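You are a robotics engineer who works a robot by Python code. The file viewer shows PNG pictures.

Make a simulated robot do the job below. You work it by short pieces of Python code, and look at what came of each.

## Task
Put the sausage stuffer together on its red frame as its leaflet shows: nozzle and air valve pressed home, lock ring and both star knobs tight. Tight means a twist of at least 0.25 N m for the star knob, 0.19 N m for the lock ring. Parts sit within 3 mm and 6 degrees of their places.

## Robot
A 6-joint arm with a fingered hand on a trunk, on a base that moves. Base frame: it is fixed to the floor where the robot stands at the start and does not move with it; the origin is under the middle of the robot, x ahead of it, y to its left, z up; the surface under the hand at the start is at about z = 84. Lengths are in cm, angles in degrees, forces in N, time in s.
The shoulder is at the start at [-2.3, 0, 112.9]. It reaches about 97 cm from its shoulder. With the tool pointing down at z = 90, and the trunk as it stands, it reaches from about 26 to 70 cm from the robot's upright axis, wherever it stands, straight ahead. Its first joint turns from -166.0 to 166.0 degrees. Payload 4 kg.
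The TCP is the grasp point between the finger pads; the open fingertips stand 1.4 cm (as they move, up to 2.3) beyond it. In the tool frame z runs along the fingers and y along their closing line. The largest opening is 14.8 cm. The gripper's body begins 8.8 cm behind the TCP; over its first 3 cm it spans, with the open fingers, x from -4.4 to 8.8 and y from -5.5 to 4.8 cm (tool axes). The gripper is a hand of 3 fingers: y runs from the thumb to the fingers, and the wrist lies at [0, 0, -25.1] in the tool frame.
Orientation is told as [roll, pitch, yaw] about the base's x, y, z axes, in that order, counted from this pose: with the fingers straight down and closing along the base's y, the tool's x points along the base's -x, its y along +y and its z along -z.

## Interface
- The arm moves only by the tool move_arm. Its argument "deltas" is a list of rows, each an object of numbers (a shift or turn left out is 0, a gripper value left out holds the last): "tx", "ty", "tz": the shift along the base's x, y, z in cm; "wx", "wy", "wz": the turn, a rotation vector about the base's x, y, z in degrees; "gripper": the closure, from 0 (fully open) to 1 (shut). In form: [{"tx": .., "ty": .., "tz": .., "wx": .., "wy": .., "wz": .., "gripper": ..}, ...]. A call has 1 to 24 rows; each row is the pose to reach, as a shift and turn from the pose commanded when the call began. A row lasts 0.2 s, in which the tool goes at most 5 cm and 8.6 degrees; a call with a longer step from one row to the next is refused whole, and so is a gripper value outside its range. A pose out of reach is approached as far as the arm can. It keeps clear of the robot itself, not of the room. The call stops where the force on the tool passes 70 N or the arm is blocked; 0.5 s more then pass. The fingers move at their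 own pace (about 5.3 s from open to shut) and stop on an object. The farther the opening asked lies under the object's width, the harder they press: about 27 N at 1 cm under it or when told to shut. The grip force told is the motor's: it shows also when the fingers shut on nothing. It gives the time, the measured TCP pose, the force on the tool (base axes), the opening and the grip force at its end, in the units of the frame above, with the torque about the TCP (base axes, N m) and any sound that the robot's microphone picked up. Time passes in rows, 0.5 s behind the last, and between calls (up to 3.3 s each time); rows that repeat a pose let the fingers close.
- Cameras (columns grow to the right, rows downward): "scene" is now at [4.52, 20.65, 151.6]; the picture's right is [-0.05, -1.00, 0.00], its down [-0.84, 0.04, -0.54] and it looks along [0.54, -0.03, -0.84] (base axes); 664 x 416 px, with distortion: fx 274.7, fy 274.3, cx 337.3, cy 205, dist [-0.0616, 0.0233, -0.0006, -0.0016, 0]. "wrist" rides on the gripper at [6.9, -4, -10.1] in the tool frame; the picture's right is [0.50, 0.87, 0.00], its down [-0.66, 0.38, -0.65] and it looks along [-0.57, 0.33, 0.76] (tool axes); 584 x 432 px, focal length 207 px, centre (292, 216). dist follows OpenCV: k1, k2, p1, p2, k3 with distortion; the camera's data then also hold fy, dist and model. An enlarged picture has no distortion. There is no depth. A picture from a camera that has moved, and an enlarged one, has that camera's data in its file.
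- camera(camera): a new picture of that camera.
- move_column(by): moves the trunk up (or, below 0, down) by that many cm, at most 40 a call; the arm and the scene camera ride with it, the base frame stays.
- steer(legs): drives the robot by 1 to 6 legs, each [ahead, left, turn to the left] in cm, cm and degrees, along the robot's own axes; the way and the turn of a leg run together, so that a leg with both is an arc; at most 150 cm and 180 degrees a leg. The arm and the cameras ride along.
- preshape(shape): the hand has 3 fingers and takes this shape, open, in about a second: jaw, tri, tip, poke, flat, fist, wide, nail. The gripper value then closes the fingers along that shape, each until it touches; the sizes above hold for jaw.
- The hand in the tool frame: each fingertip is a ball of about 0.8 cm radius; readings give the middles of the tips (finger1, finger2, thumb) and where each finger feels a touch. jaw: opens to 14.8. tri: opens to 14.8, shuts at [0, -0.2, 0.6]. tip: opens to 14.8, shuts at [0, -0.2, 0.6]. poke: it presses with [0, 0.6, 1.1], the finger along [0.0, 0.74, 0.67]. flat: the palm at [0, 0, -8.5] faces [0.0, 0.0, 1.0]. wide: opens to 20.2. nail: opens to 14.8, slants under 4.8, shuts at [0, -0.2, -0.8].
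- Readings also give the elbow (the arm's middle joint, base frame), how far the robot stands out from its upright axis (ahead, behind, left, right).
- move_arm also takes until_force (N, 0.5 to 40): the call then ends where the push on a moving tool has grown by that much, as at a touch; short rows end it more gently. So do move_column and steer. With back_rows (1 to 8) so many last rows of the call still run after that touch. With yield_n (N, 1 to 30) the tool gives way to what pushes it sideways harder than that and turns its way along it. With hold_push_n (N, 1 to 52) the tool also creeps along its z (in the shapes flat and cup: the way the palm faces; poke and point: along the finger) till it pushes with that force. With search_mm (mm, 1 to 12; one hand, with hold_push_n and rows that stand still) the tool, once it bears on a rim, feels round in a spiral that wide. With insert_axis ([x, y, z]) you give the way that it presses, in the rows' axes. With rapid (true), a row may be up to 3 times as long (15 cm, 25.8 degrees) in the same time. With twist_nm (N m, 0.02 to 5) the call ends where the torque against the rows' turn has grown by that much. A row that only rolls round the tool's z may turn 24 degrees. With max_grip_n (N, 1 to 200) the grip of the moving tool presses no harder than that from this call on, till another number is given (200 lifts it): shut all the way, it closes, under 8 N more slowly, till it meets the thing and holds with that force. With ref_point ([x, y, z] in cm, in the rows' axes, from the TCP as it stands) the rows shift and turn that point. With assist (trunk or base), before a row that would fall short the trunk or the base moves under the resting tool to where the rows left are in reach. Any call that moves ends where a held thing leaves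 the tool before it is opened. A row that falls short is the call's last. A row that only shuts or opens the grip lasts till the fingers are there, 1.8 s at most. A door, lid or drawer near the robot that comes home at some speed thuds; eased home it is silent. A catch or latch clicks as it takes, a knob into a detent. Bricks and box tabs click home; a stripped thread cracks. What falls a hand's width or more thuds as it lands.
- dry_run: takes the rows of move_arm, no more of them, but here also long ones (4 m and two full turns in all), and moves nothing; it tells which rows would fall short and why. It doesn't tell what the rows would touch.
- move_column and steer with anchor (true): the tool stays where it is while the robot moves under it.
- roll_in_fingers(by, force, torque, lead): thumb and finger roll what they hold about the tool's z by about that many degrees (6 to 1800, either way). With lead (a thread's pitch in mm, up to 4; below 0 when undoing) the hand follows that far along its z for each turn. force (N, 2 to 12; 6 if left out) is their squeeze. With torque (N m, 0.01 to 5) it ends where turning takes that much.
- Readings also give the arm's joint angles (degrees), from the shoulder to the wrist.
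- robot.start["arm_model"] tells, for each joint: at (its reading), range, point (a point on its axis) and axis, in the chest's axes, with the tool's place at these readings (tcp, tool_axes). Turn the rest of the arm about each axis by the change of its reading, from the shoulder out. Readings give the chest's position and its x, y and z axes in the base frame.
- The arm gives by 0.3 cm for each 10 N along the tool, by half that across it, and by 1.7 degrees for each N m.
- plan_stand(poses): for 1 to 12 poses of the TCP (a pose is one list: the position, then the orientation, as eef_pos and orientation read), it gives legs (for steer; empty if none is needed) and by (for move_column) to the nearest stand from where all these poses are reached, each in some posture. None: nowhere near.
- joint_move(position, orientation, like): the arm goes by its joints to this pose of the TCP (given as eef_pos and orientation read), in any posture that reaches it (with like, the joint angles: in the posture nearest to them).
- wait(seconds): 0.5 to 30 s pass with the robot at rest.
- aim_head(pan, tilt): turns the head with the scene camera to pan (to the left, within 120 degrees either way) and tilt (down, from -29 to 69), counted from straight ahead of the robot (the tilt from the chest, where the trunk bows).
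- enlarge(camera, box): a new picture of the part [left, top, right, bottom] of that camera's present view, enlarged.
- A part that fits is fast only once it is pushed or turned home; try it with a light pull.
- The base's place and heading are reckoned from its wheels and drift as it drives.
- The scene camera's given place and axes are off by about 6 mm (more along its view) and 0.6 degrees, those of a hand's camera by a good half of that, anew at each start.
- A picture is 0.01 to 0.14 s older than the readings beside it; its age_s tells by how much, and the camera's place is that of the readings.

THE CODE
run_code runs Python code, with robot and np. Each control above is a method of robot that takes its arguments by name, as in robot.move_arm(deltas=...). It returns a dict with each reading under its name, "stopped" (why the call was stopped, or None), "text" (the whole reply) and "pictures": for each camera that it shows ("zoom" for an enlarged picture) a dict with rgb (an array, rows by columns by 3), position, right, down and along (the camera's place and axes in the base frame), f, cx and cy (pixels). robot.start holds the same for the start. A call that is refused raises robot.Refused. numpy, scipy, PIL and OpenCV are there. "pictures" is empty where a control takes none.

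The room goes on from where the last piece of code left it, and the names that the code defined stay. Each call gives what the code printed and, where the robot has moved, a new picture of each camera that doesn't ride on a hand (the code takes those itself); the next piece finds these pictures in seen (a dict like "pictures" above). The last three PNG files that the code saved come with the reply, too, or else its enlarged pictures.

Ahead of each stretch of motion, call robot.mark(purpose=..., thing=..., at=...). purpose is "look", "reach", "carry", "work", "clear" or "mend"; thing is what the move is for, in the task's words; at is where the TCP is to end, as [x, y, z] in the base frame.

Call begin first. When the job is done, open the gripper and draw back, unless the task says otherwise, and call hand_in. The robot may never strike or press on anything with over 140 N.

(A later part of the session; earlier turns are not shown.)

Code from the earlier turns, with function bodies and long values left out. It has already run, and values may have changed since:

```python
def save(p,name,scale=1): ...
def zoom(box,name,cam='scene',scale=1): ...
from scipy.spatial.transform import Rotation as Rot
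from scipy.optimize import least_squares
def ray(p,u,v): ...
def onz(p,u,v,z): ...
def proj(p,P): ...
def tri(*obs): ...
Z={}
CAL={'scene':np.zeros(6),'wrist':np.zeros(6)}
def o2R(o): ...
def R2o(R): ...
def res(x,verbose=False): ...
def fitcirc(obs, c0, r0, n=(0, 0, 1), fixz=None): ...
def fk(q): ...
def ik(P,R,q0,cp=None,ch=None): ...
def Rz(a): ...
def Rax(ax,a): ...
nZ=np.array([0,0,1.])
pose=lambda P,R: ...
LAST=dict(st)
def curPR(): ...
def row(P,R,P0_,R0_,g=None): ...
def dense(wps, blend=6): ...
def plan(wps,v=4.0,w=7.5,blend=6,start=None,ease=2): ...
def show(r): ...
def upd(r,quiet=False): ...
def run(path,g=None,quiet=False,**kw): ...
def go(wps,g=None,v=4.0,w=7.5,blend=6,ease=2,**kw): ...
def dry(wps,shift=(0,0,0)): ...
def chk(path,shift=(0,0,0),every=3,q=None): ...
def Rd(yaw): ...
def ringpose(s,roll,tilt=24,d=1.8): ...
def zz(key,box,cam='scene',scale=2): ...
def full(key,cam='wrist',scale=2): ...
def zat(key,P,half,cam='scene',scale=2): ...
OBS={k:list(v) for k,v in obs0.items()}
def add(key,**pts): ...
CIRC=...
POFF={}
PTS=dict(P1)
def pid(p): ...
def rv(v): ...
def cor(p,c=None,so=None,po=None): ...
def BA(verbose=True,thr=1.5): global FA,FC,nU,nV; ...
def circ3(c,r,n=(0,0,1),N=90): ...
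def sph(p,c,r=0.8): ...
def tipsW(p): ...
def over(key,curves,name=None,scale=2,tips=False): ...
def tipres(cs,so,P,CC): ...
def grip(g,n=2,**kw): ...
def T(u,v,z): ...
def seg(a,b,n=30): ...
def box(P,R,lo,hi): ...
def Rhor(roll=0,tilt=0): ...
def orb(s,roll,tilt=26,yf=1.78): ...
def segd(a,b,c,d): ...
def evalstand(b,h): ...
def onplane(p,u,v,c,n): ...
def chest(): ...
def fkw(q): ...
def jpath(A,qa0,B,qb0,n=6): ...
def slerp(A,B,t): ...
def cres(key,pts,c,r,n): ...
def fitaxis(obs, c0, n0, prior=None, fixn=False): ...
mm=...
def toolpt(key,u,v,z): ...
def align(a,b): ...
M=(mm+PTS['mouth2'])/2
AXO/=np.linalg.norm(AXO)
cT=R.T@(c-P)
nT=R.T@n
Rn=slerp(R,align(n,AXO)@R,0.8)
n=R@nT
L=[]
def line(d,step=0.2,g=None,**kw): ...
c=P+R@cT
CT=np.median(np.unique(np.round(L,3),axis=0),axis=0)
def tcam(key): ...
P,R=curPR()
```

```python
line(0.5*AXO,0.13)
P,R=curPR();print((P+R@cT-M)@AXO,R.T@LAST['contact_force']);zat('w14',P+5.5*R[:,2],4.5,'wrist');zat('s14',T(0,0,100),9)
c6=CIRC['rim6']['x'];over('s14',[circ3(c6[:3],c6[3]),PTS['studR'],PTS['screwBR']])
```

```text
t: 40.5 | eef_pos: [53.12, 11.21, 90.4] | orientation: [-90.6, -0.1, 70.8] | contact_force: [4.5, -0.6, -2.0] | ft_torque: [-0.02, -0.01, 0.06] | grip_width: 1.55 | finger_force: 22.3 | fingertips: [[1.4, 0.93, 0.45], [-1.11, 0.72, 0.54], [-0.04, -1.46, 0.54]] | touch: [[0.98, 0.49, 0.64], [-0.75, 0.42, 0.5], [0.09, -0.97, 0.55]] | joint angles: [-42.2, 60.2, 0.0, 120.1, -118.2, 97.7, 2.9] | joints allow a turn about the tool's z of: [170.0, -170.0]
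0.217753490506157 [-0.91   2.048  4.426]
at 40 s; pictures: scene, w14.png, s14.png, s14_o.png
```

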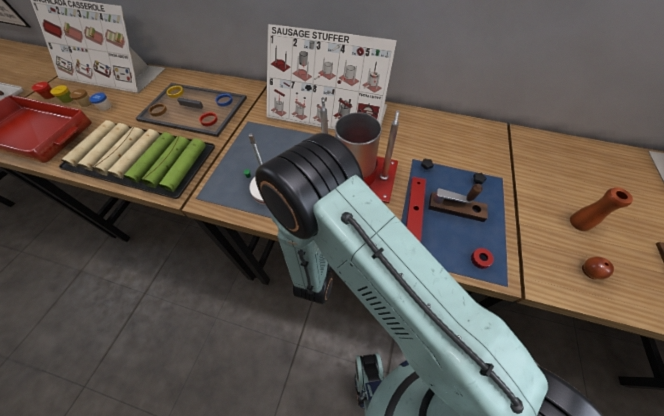

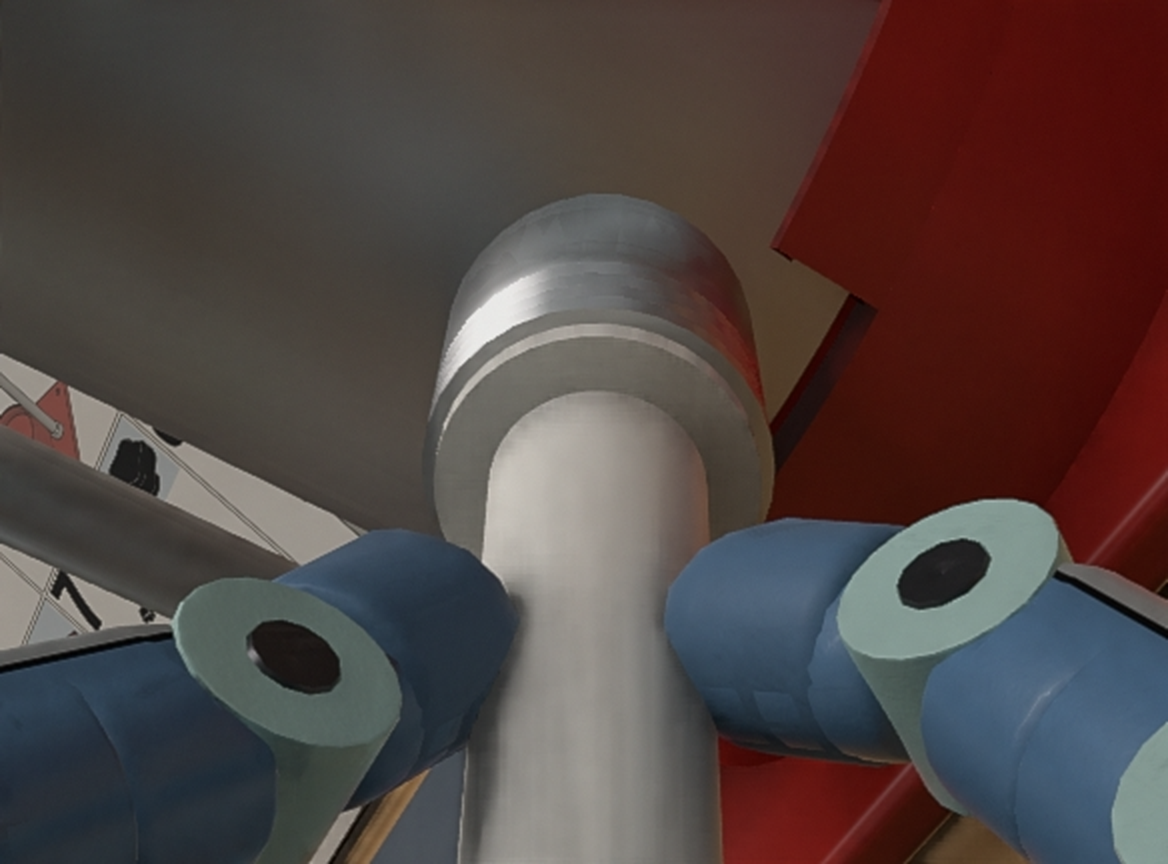

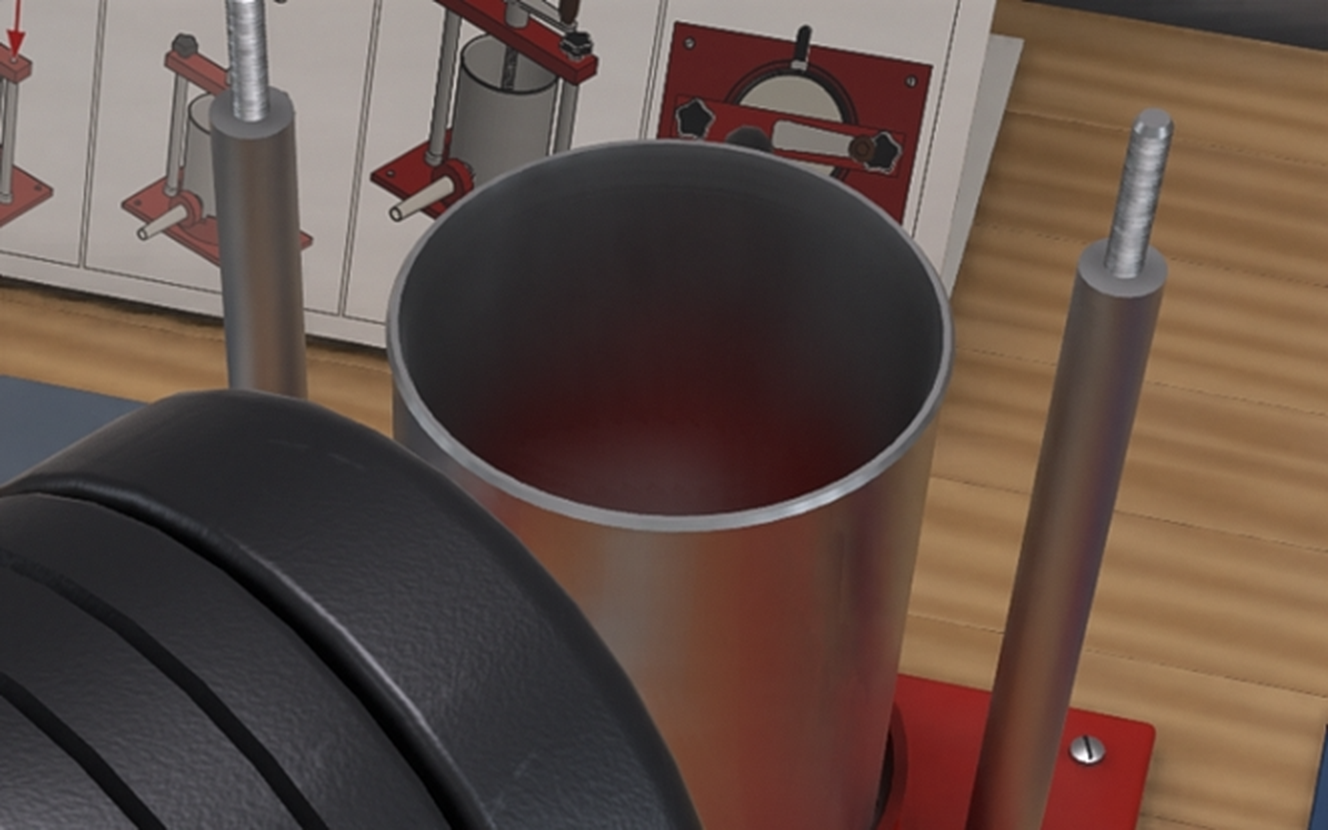

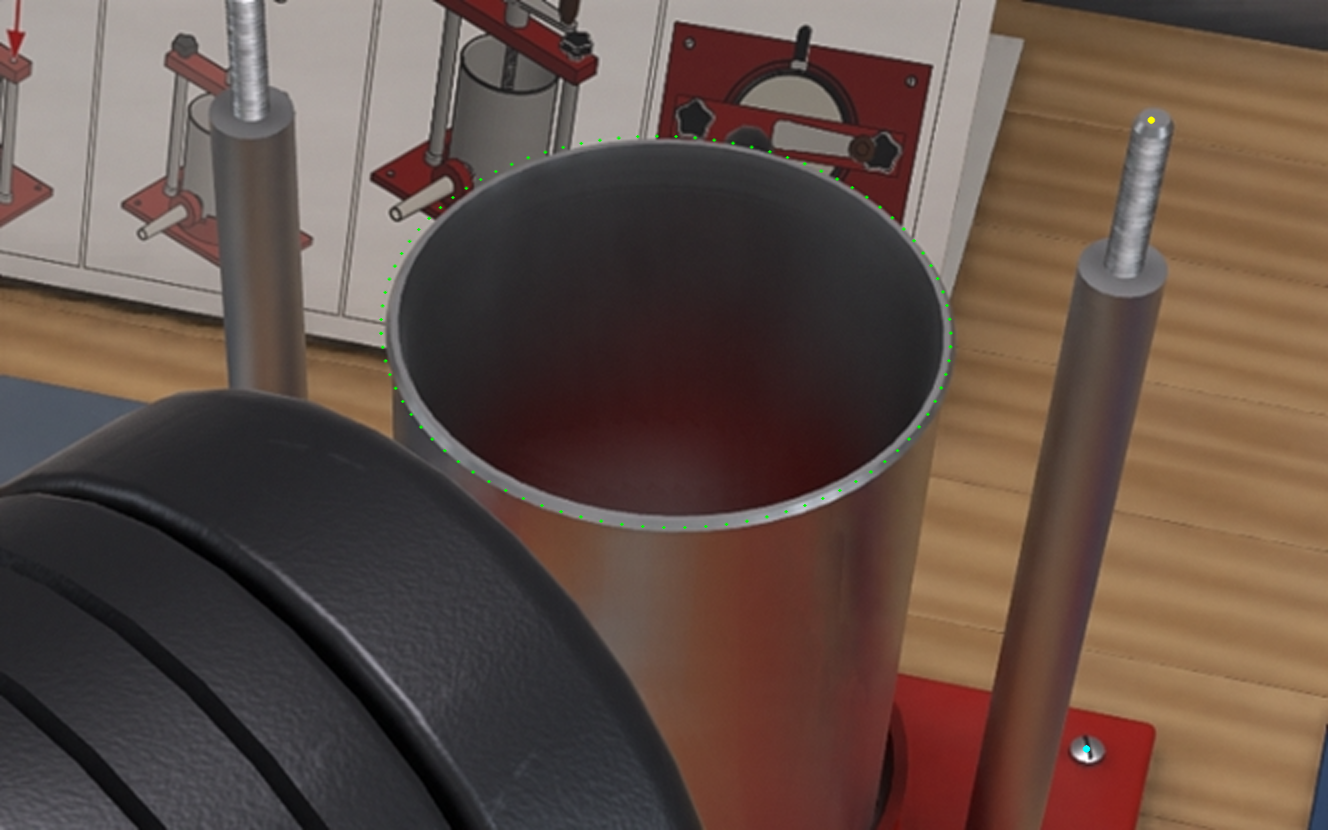

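```python
P,R=curPR();RG_=PTS['ring'].copy();print(RG_)
Rr=Rd(-20)
w=[(P+5*AXO+7*nZ,slerp(R,Rr,0.1)),(np.array([44,0,101.]),slerp(R,Rr,0.7)),(RG_+[0,0,9],Rr),(RG_+[0,0,4.0],Rr)]
path=plan(w,v=4.2,w=7.9,blend=[3,8,3]);print(len(path));chk(path,every=3)
print(robot.dry_run(deltas=[row(a,b,P,R) for a,b in path[1::2]+[path[-1]]])['text'])
robot.mark(purpose='clear',thing='nozzle',at=[float(x) for x in w[0][0]])
grip(0.7,1)
robot.mark(purpose='reach',thing='lock ring',at=[float(x) for x in RG_+[0,0,0.4]])
run(plan(w,v=4.2,w=7.9,blend=[3,8,3]),g=0.55)
zat('w15',RG_,6,'wrist');zat('s15',RG_+[0,0,2],7);zat('s15n',M+3*AXO,10)
```

```text
[ 35.665 -23.628  86.252]
20
   0 [52.2 11.5 91.8] [ -44.   57.    0.  122. -115.   96.    3.] 0.0
   3 [47.8 10.9 97.8] [-51.  39.   0. 128. -97.  81.   3.] 0.0
   6 [46.3  6.9 99.1] [-46.  26.   0. 130. -84.  66.   0.] 0.0
   9 [44.9  2.6 99.9] [-36.  14.   0. 131. -68.  51. -10.] 0.0
   12 [42.4 -4.4 99.8] [-18.   5.   0. 133. -45.  37. -32.] 0.0
   15 [ 38.4 -16.   97.1] [ 11.   4.   0. 136. -13.  27. -77.] 0.0
   18 [ 35.7 -23.6  91.6] [  30.   16.    0.  132.    8.   26. -107.] 0.0
   19 [ 35.7 -23.6  90.3] [  30.   18.    0.  132.    9.   24. -108.] 0.0
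every row is in reach
fingertips at the last pose, as now bent (base frame): [[34.6, -22.2, 89.9], [36.9, -23.2, 89.9], [35.1, -24.9, 89.9]]
t: 41.9 | eef_pos: [52.98, 11.17, 90.5] | orientation: [-90.6, -0.2, 70.8] | contact_force: [-1.3, -0.1, -0.5] | mean force: [0.76, -0.13, -0.69] | ft_torque: [-0.01, 0.01, 0.0] | grip_width: 4.53 | finger_force: 0.0 | fingertips: [[2.64, 1.59, 0.58], [-2.56, 1.45, 0.62], [-0.03, -2.99, 0.56]] | joint angles: [-42.4, 60.1, 0.0, 120.2, -118.1, 97.7, 2.9] | joints allow a turn about the tool's z of: [170.0, -170.0]
t: 46.2 | eef_pos: [35.96, -23.46, 90.19] | orientation: [0.1, -0.1, -19.8] | contact_force: [-0.8, 1.3, 0.5] | ft_torque: [-0.03, 0.01, 0.0] | grip_width: 6.65 | finger_force: 0.0 | fingertips: [[3.64, 2.15, 0.6], [-3.61, 2.1, 0.68], [0.0, -4.14, 0.67]] | joint angles: [29.1, 18.0, 0.0, 131.9, 9.2, 23.8, -107.5] | joints allow a turn about the tool's z of: [280.0, -60.0]
at 46 s; pictures: scene, w15.png, s15.png, s15n.png
```

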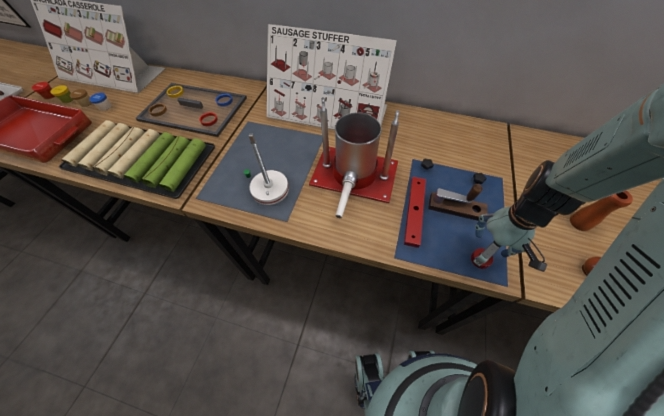

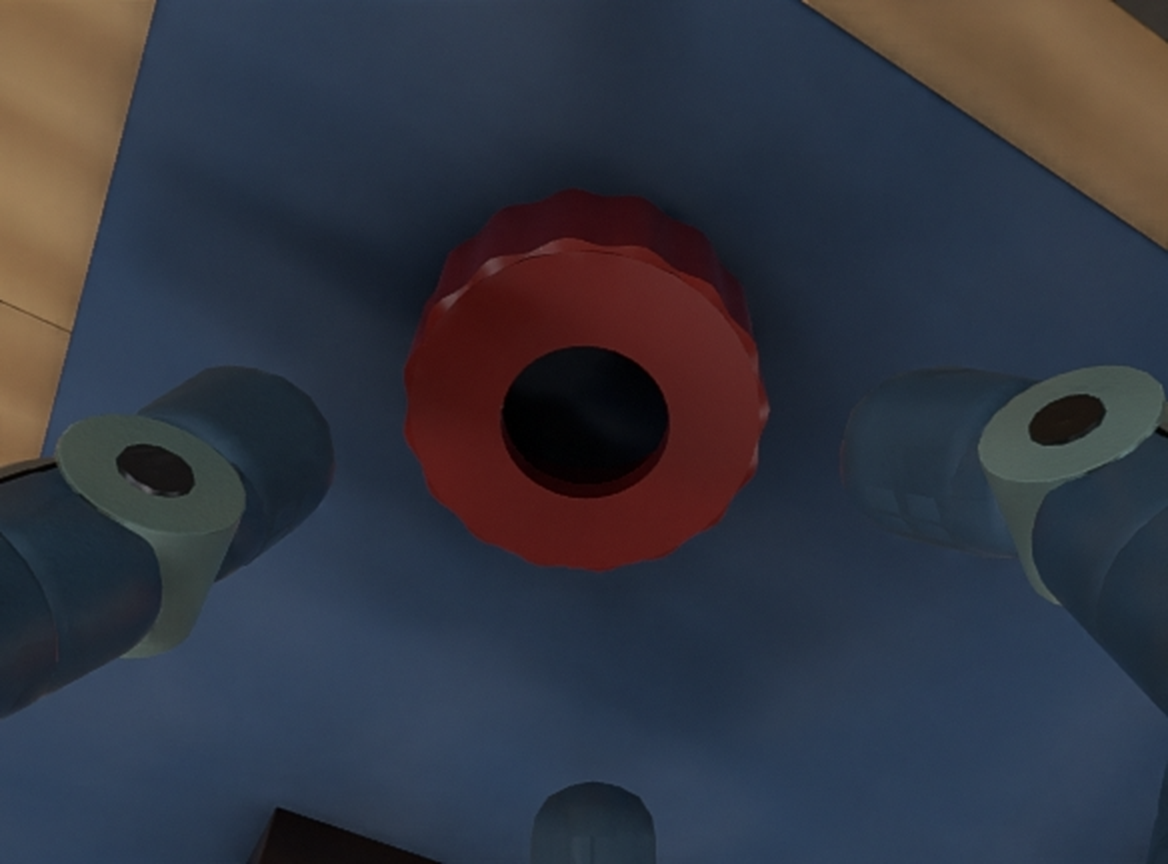

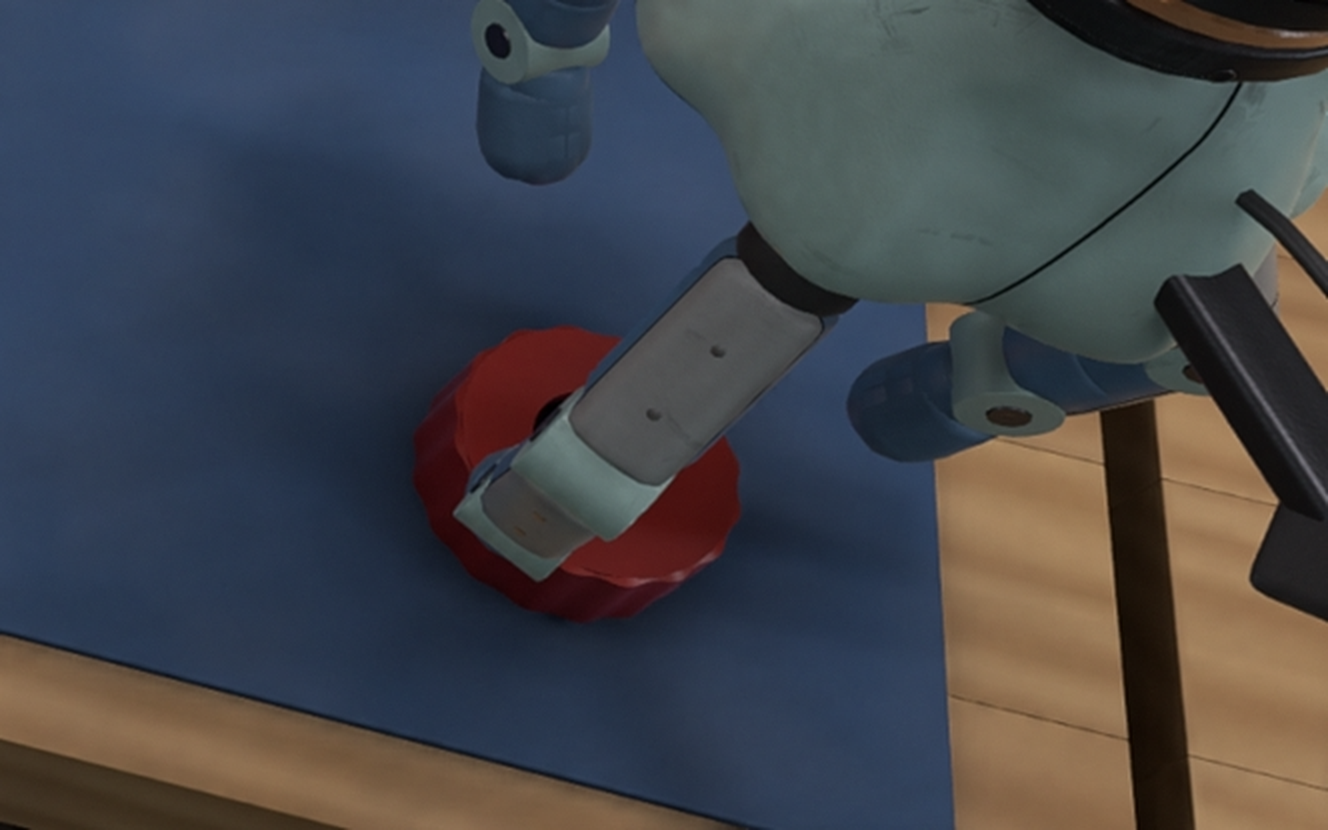

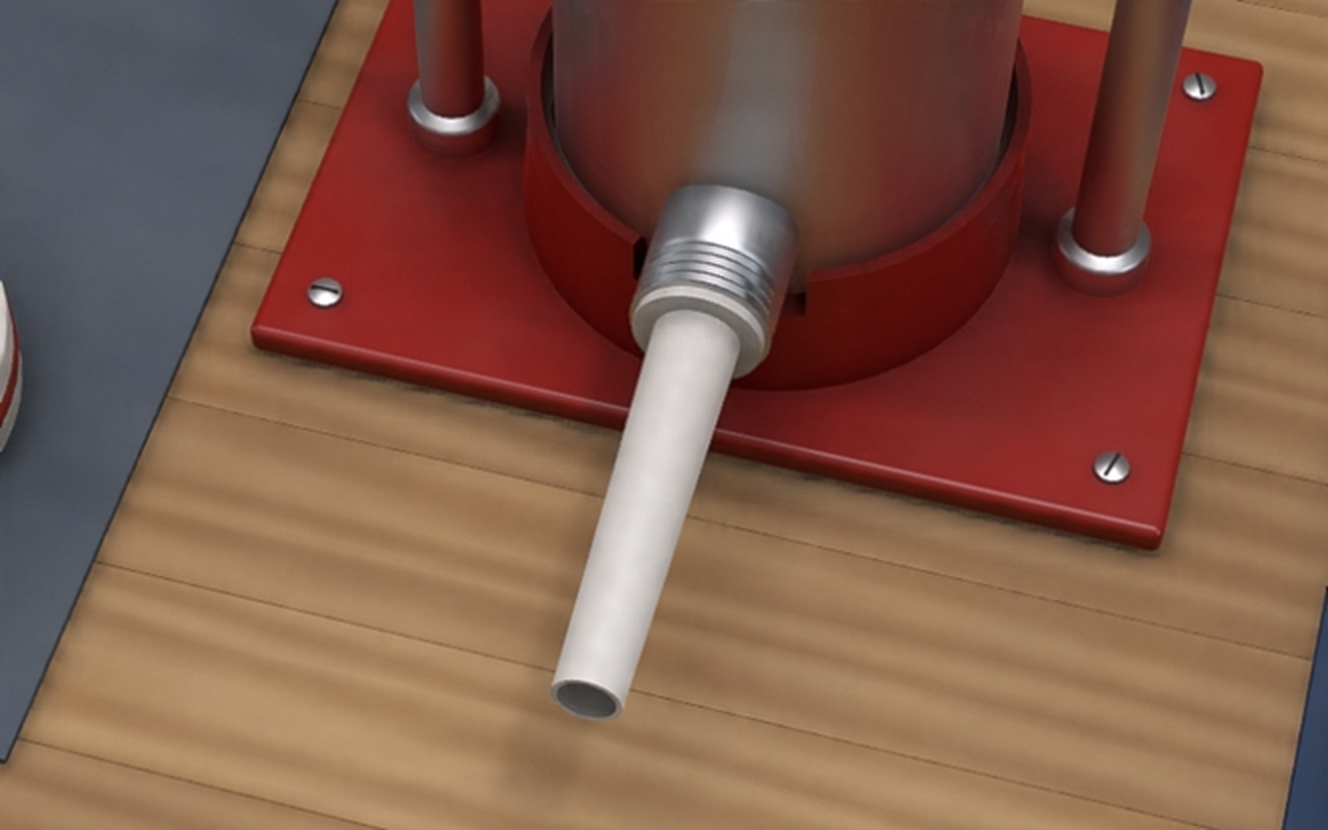

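```python
def cres_p(p,pts,c,r,n):
    uv=proj(p,circ3(c,r,n,361));out=[]
    for q in np.array(pts,float)/2:
        i=min(np.argmin(((uv-q)**2).sum(1)),359);t=uv[i+1]-uv[i];t/=np.linalg.norm(t);out.append(t[0]*(q-uv[i])[1]-t[1]*(q-uv[i])[0])
    return np.array(out)
add('w15',ring=(585.5,421));add('s15n',screwFL=(325,292),screwFR=(1111.5,466.5),screwBR=(1199.5,85))
OBS['rodtop']=[o for o in OBS['rodtop'] if o[0]!='w10f']
CIRC['ringhole']=dict(x=[35.66,-23.6,86.25,1.19],obs=[('w15',[(501,422),(670,420),(585,346),(585,498)]),('s_ring',[(549,335),(637,262),(785,395),(700,464)])])
BA(False);print(PTS['ring'],PTS['matR_FL'],POFF[pid(Z['w15'])])
P,R=curPR();rh=CIRC['ringhole']['x']
p=tcam('w15');s=least_squares(lambda x:cres_p(p,[(501,422),(670,420),(585,346),(585,498)],x,rh[3],R.T@nZ),[0,0,4.]);print(s.x,s.fun,R.T@(rh[:3]-P))
def truePR(key):
    p=cor(Z[key]);t=tcam(key);Rw=np.stack([p['right'],p['down'],p['along']],1)@np.stack([t['right'],t['down'],t['along']],1).T
    return p['position']-Rw@t['position'],Rw
Pt,Rt=truePR('w15');print(Pt,R2o(Rt),Rt.T@(rh[:3]-Pt))
NT=onz(cor(Z['s15n']),587/2,699.5/2,M[2]);NF=onz(cor(Z['s15n']),698/2,338/2,M[2]);print(NT,NF,np.linalg.norm(NT-NF),(NT-NF)/np.linalg.norm(NT-NF))
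```

```text
big s1_right blkFL [-1.55  -0.525]
   big w10f screwFR [ 0.136 -2.246]
   big w10f shoulderL [ 2.218 -1.117]
   big w1_plate matR_BL [1.551 0.145]
   big w1_right blkFL [ 0.472 -1.686]
   big w6z valve [-0.601  1.908]
   big w_cyl studL [0.689 1.979]
   big w_cyl shoulderR [0.43  1.585]
cost 53.60193396299839 
scene [-0.231 -0.518  0.213  0.215 -0.275  0.119] [0.069 0.07  0.074 0.101 0.092 0.097] 
wrist [ 0.297  0.175 -0.333  0.416  0.003 -0.009] [0.06  0.071 0.079 0.044 0.037 0.058] 
stands {2: array([0., 0., 0.]), 0: array([0.142, 0.365, 0.269]), 1: array([ 0.073, -0.034,  0.163])}
cylrim [79.105 32.062 98.959  6.094]
cupin [66.353  6.998 89.172  6.295]
rim6 [ 66.462   7.002 102.692   6.103]
ringhole [ 35.631 -23.613  86.231   1.175]
FC [66.393  6.992  0.   ] FA -18.350861772375197
[ 35.621 -23.623  86.173] [37.47  -1.121 84.042] [-0.015 -0.003 -0.001 -0.007  0.047  0.007]
[ 0.366 -0.21   4.06 ] [ 0.055  0.054 -0.059 -0.063] [ 0.264 -0.263  3.958]
[ 36.075 -23.544  90.248] [  0.123  -0.053 -19.775] [ 0.398 -0.224  4.017]
[47.113 12.983 90.248] [57.298  9.761 90.248] 10.682396105086934 [-0.953  0.302  0.   ]
at 46 s; pictures: none, as the robot has not moved
```

```python
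go([(P+R@[0.35,-0.3,2.2],R),(P+R@[0.35,-0.3,3.70],R)],v=1.5,blend=.7,g=0.58)
grip(1.0,1,max_grip_n=14)
zat('w16',RG_,5,'wrist')
```

```text
t: 47.6 | eef_pos: [35.43, -23.65, 86.62] | orientation: [0.0, -0.2, -19.8] | contact_force: [0.1, -0.1, 0.2] | ft_torque: [0.05, -0.01, 0.02] | grip_width: 6.01 | finger_force: 0.1 | fingertips: [[3.26, 2.01, 0.6], [-3.36, 1.92, 0.59], [0.03, -3.9, 0.62]] | joint angles: [29.5, 23.4, 0.0, 132.9, 12.3, 17.5, -111.3] | joints allow a turn about the tool's z of: [280.0, -60.0]
t: 48.9 | eef_pos: [35.43, -23.65, 86.62] | orientation: [0.0, -0.2, -19.8] | contact_force: [-0.3, 0.4, 1.0] | mean force: [0.0, 0.07, 0.17] | ft_torque: [-0.01, -0.01, -0.01] | grip_width: 4.51 | finger_force: 13.5 | fingertips: [[2.71, 1.53, 0.67], [-2.56, 1.61, 0.54], [0.02, -3.02, 0.6]] | touch: [[2.26, 1.12, 0.54], [-2.08, 1.42, 0.47], [-0.17, -2.51, 0.65]] | joint angles: [29.5, 23.4, 0.0, 132.9, 12.3, 17.5, -111.3] | joints allow a turn about the tool's z of: [280.0, -60.0]
at 49 s; pictures: scene, w16.png
```

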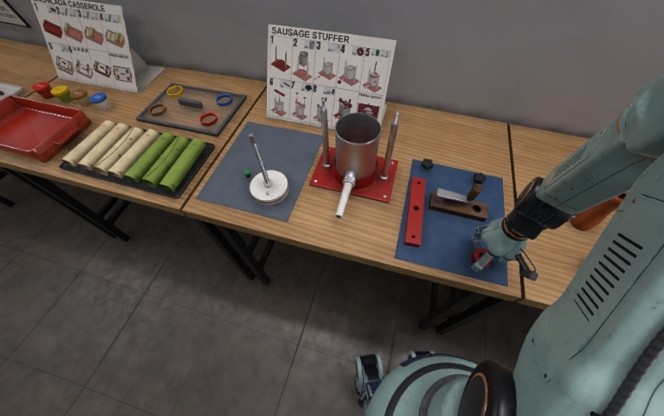

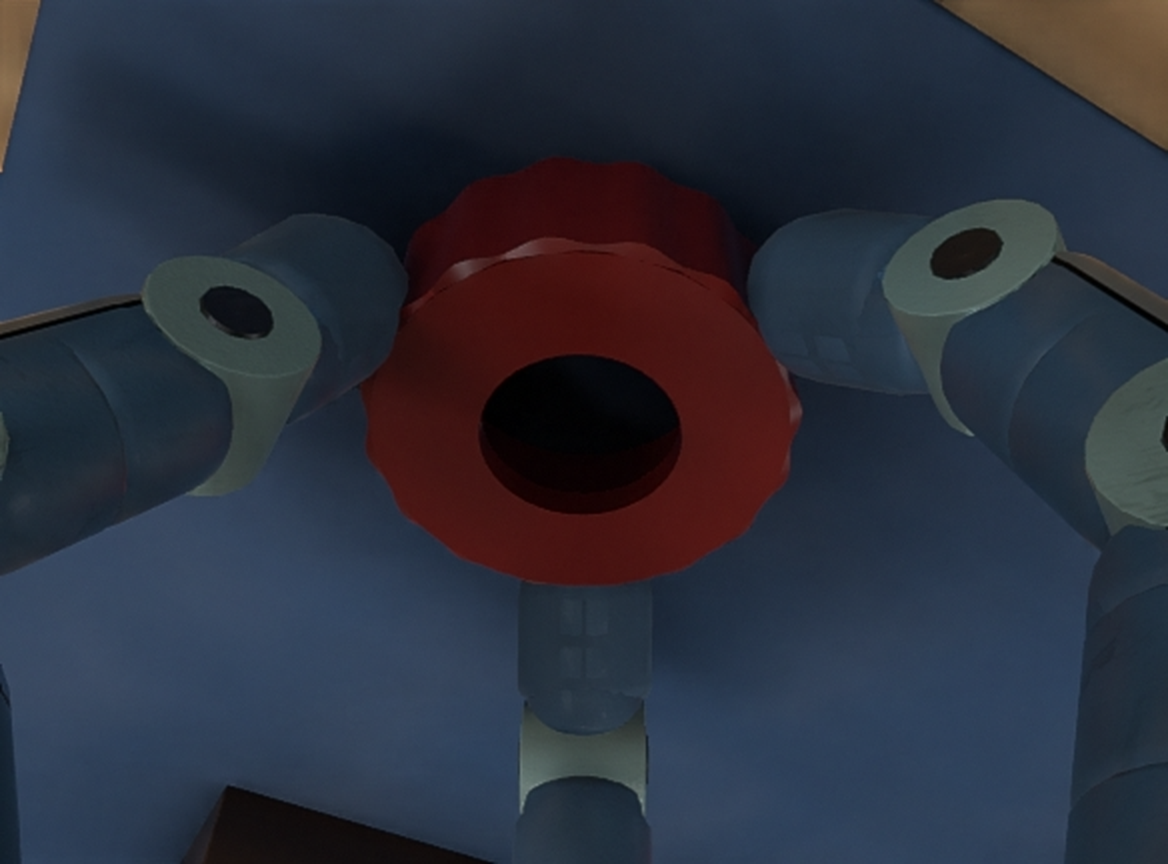

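```python
P,R=curPR()
p=tcam('w16');s=least_squares(lambda x:cres_p(p,[(478,434),(683,434),(580,355),(580,515)],x,rh[3],[0,0,1]),[0,0,.4]);print(s.x,s.fun);ringT=s.x.copy()
AXO=(NT-NF)/np.linalg.norm(NT-NF)
Rh=Rhor();tgt=NT+3.8*AXO-Rh@ringT
w=[(P+[0,0,7],R),(np.array([41,0,100.]),slerp(R,Rh,0.3)),(tgt+0.7*AXO+4*nZ,slerp(R,Rh,0.85)),(tgt,Rh)]
path=plan(w,v=4.2,w=7.9,blend=[3,8,3]);print(len(path));chk(path,every=3)
t=robot.dry_run(deltas=[row(a,b,P,R) for a,b in path[1::2]+[path[-1]]])['text'];print(t)
if t.startswith('every'):
    robot.mark(purpose='carry',thing='lock ring',at=[float(x) for x in NF+2*AXO])
    run(path)
    P,R=curPR();full('w17f');zat('w17',P+4*R[:,2],6.5,'wrist');zat('s17',M+6*AXO,8)
```

```text
[-0.122  0.245  0.252] [-0.078 -0.077  0.095  0.102]
20
   0 [ 35.4 -23.6  88.3] [  30.   21.    0.  133.   11.   20. -109.] 0.0
   3 [ 37.  -16.9  95.4] [ 14.   5.   0. 138. -11.  23. -80.] 0.0
   6 [39.8 -5.  98.5] [-18.   3.   0. 139. -48.  34. -28.] 0.0
   9 [41.2  3.  98.4] [-40.  13.   0. 136. -69.  50.  -3.] 0.0
   12 [41.9  8.1 96.9] [-52.  28.   0. 134. -82.  66.   7.] 0.0
   15 [42.4 12.9 94.9] [-59.  44.   0. 130. -91.  82.   9.] 0.0
   18 [43.1 14.1 91.1] [ -58.   59.    0.  128. -102.   97.   11.] 0.0
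   19 [43.2 14.1 90.5] [ -57.   62.    0.  127. -104.   99.   11.] 0.0
every row is in reach
fingertips at the last pose, as now bent (base frame): [[42.9, 11.3, 88.9], [44.4, 16.4, 88.8], [43.7, 13.9, 93.4]]
t: 53.4 | eef_pos: [43.0, 13.98, 90.41] | orientation: [-90.2, 0.3, 72.1] | contact_force: [-0.7, 0.7, -1.0] | ft_torque: [0.01, 0.01, -0.05] | grip_width: 4.51 | finger_force: 14.3 | fingertips: [[2.67, 1.67, 0.62], [-2.58, 1.5, 0.48], [0.02, -3.02, 0.6]] | touch: [[2.35, 1.25, 0.63], [-2.03, 1.26, 0.46], [-0.08, -2.45, 0.54]] | joint angles: [-56.9, 61.9, 0.0, 127.2, -103.6, 99.5, 11.1] | joints allow a turn about the tool's z of: [160.0, -180.0]
at 53 s; pictures: scene, w17f.png, w17.png, s17.png
```

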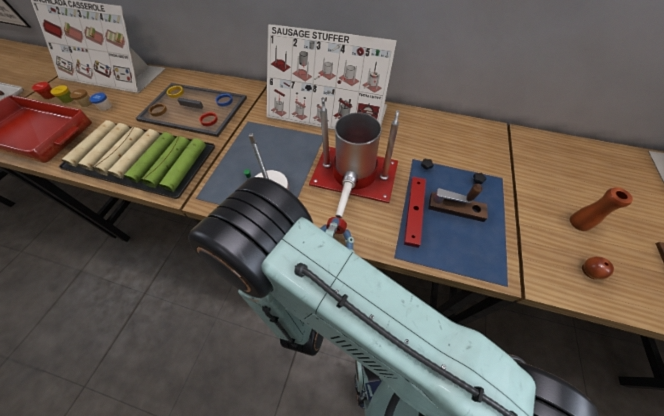

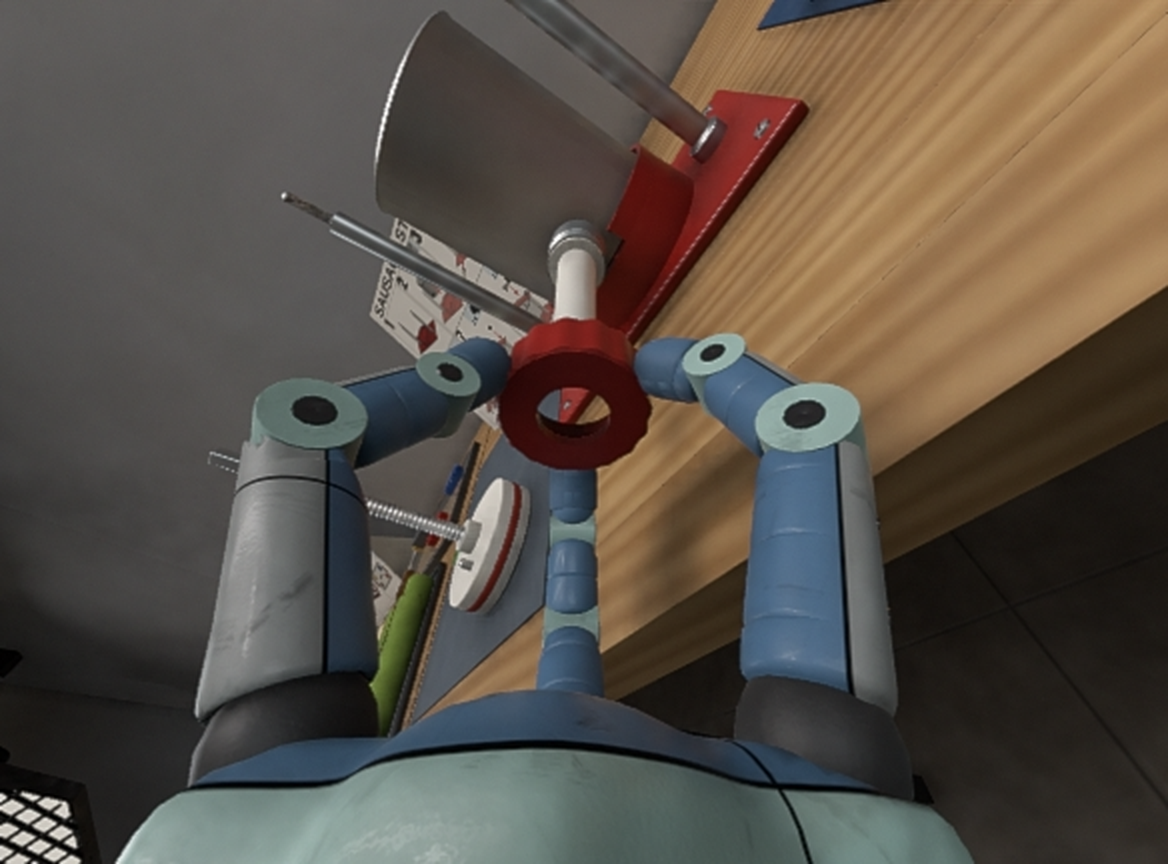

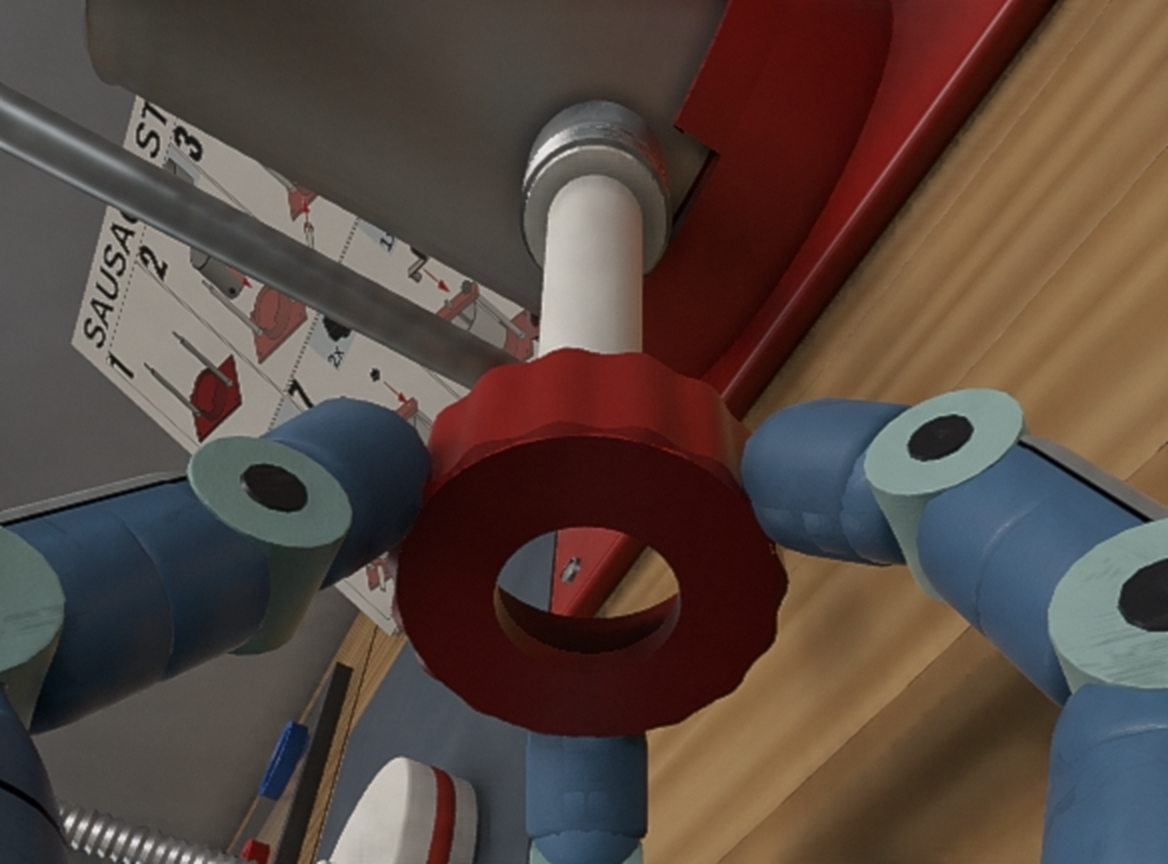

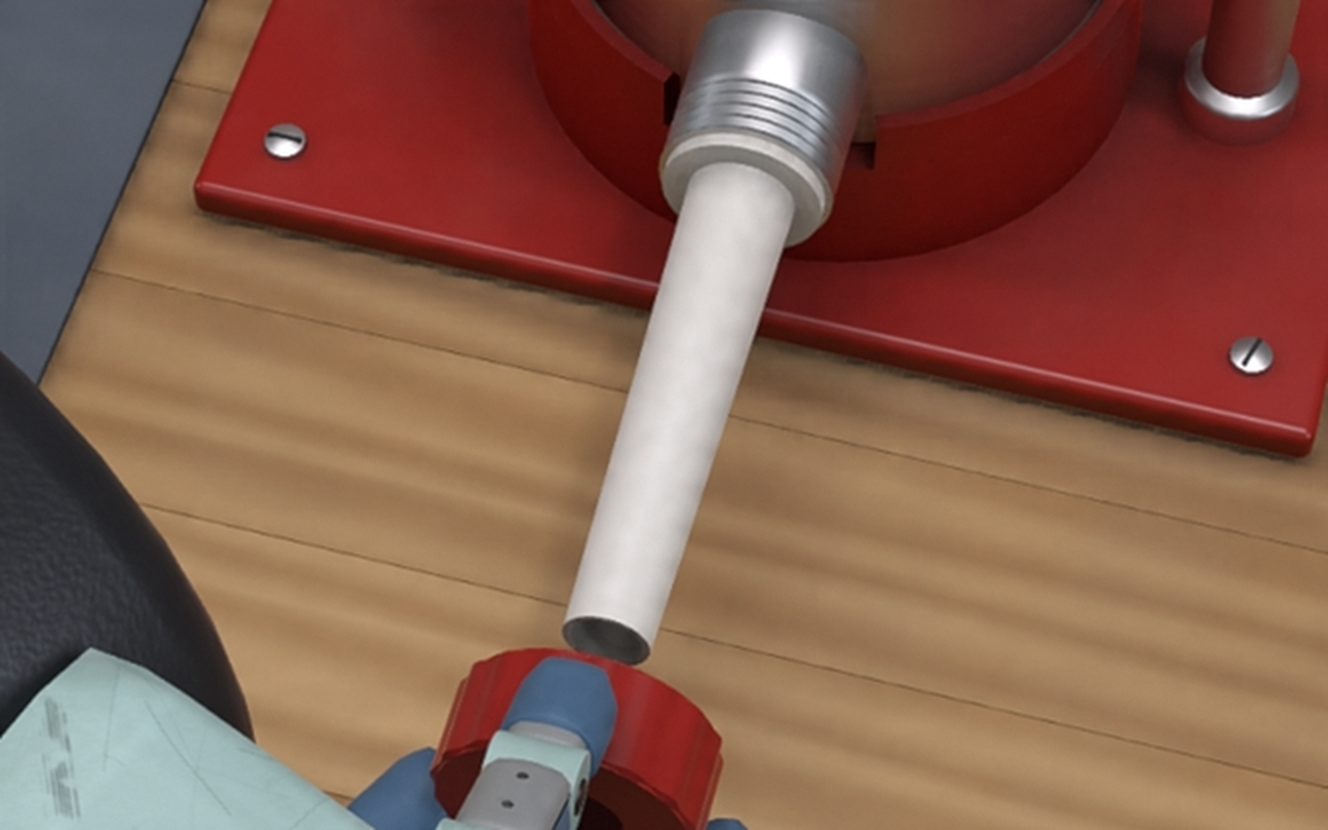

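```python
add('w17',screwFL=(571,569),nf17=(596,217));add('w17f',screwFR=(762,129),studL=(284,196));add('s17',screwFL=(285,140),screwFR=(1251,355),nf17=(743,197))
OBS['shoulderL']=[o for o in OBS['shoulderL'] if o[0]!='w10f']
BA(False);print(PTS['nf17'],POFF[pid(Z['w17'])])
NF=PTS['nf17'].copy();NT=onz(cor(Z['s17']),606.5/2,640.5/2,NF[2]);AXO=(NT-NF)/np.linalg.norm(NT-NF);print(NT,AXO)
Pt,Rt=truePR('w17');print(Pt,curPR()[0])
c,n=fitaxis([('w17',[(494,590),(681,592),(587,526),(587,656)],0,1.175),('w17',[(590,436),(590,736)],0,2.41),('s17',[(431,772),(721,758)],0,2.41)][:2],Pt+Rt@ringT,AXO,prior=lambda c,n:(Rt.T@(c-Pt)-ringT)/0.1)
print(Rt.T@(c-Pt),Rt.T@n,n)
e=c-NT;print('along',e@AXO,'off',Rt.T@(e-(e@AXO)*AXO))
cur=[circ3(c,1.175,n),circ3(c,2.41,n),circ3(c-2.15*n,2.55,n),circ3(NT,.875,AXO),circ3(NF,1.665,AXO)]
over('s17',cur);over('w17',cur)
```

```text
big s1_right blkFL [-1.559 -0.526]
   big w10f screwFR [ 0.565 -1.749]
   big w1_plate matR_BL [1.589 0.142]
   big w1_right blkFL [ 0.466 -1.707]
   big w6z valve [-0.627  1.902]
   big w_cyl studL [0.783 2.197]
   big w_cyl shoulderR [0.395 1.586]
cost 55.39094948446993 
scene [-0.249 -0.522  0.222  0.21  -0.287  0.103] [0.068 0.067 0.071 0.097 0.091 0.097] 
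wrist [ 0.316  0.172 -0.321  0.405 -0.009  0.002] [0.059 0.067 0.075 0.043 0.037 0.059] 
stands {2: array([0., 0., 0.]), 0: array([0.151, 0.373, 0.266]), 1: array([ 0.101, -0.015,  0.158])}
cylrim [79.154 32.085 98.911  6.098]
cupin [66.384  7.006 89.119  6.299]
rim6 [ 66.496   7.01  102.652   6.107]
ringhole [ 35.633 -23.621  86.183   1.176]
FC [66.427  7.001  0.   ] FA -18.368155113000427
[57.28   9.757 90.254] [ 0.045 -0.012  0.011 -0.023 -0.065 -0.01 ]
[47.1   12.998 90.254] [-0.953  0.303  0.   ]
[43.125 14.026 90.429] [43.   13.98 90.41]
res [ 0.3  0.2  0.2 -7.1 -0.4  1.1  0.  -0.   0.1 -0.2  0.1]
[-0.108  0.227  0.265] [-0.025  0.003 -1.   ] [-0.943  0.332 -0.004]
along 3.8341901497284625 off [0.12  0.052 0.   ]
at 53 s; pictures: s17_o.png, w17_o.png
```

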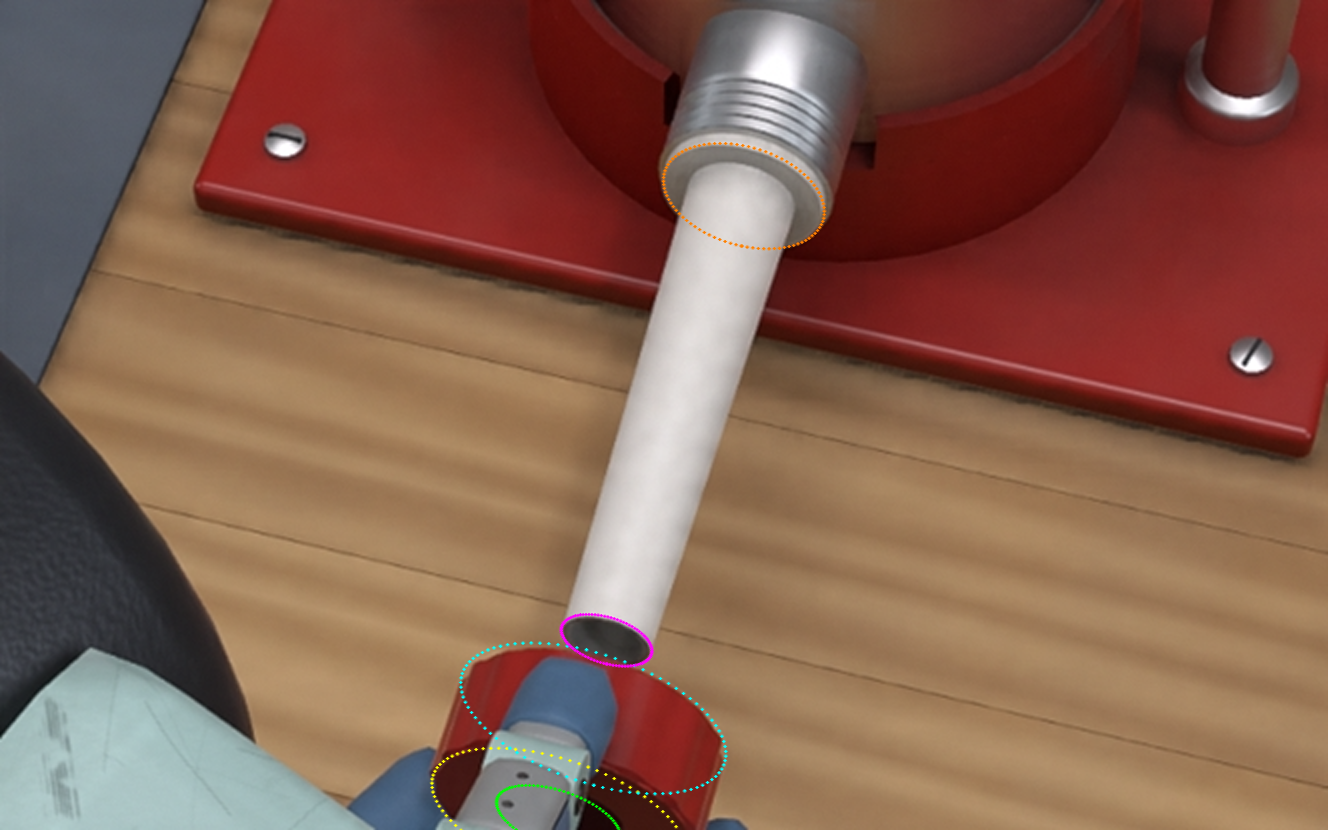

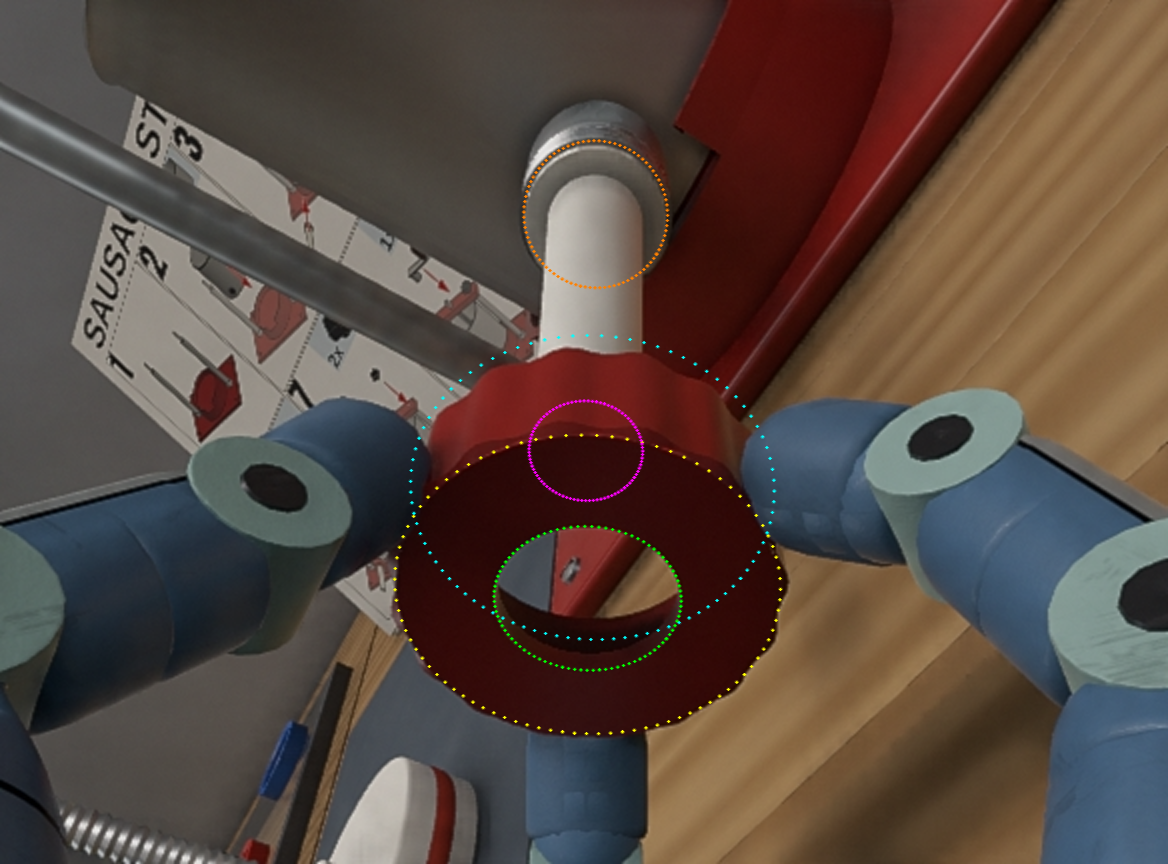

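```python
P,R=curPR();off=-(e-(e@AXO)*AXO)
go([(P+off-1.5*AXO,R),(P+off-11.6*AXO,R)],v=0.55,blend=.5,ease=1,until_force=3)
P,R=curPR();full('w18f');zat('w18',P-1*R[:,2],7.5,'wrist');print((P+R@ringT-NF)@AXO)
```

```text
t: 58.6 | eef_pos: [54.29, 10.73, 90.47] | orientation: [-90.1, 0.1, 72.2] | contact_force: [0.1, 0.0, -1.3] | ft_torque: [0.01, 0.0, 0.01] | grip_width: 4.51 | finger_force: 14.0 | fingertips: [[2.76, 1.47, 0.58], [-2.58, 1.5, 0.48], [0.02, -3.02, 0.6]] | touch: [[2.39, 1.27, 0.6], [-2.03, 1.33, 0.48], [-0.09, -2.46, 0.5]] | joint angles: [-40.1, 59.8, 0.0, 120.4, -121.7, 97.2, 2.3] | joints allow a turn about the tool's z of: [170.0, -170.0]
2.891282699420493
at 59 s; pictures: scene, w18f.png, w18.png
```

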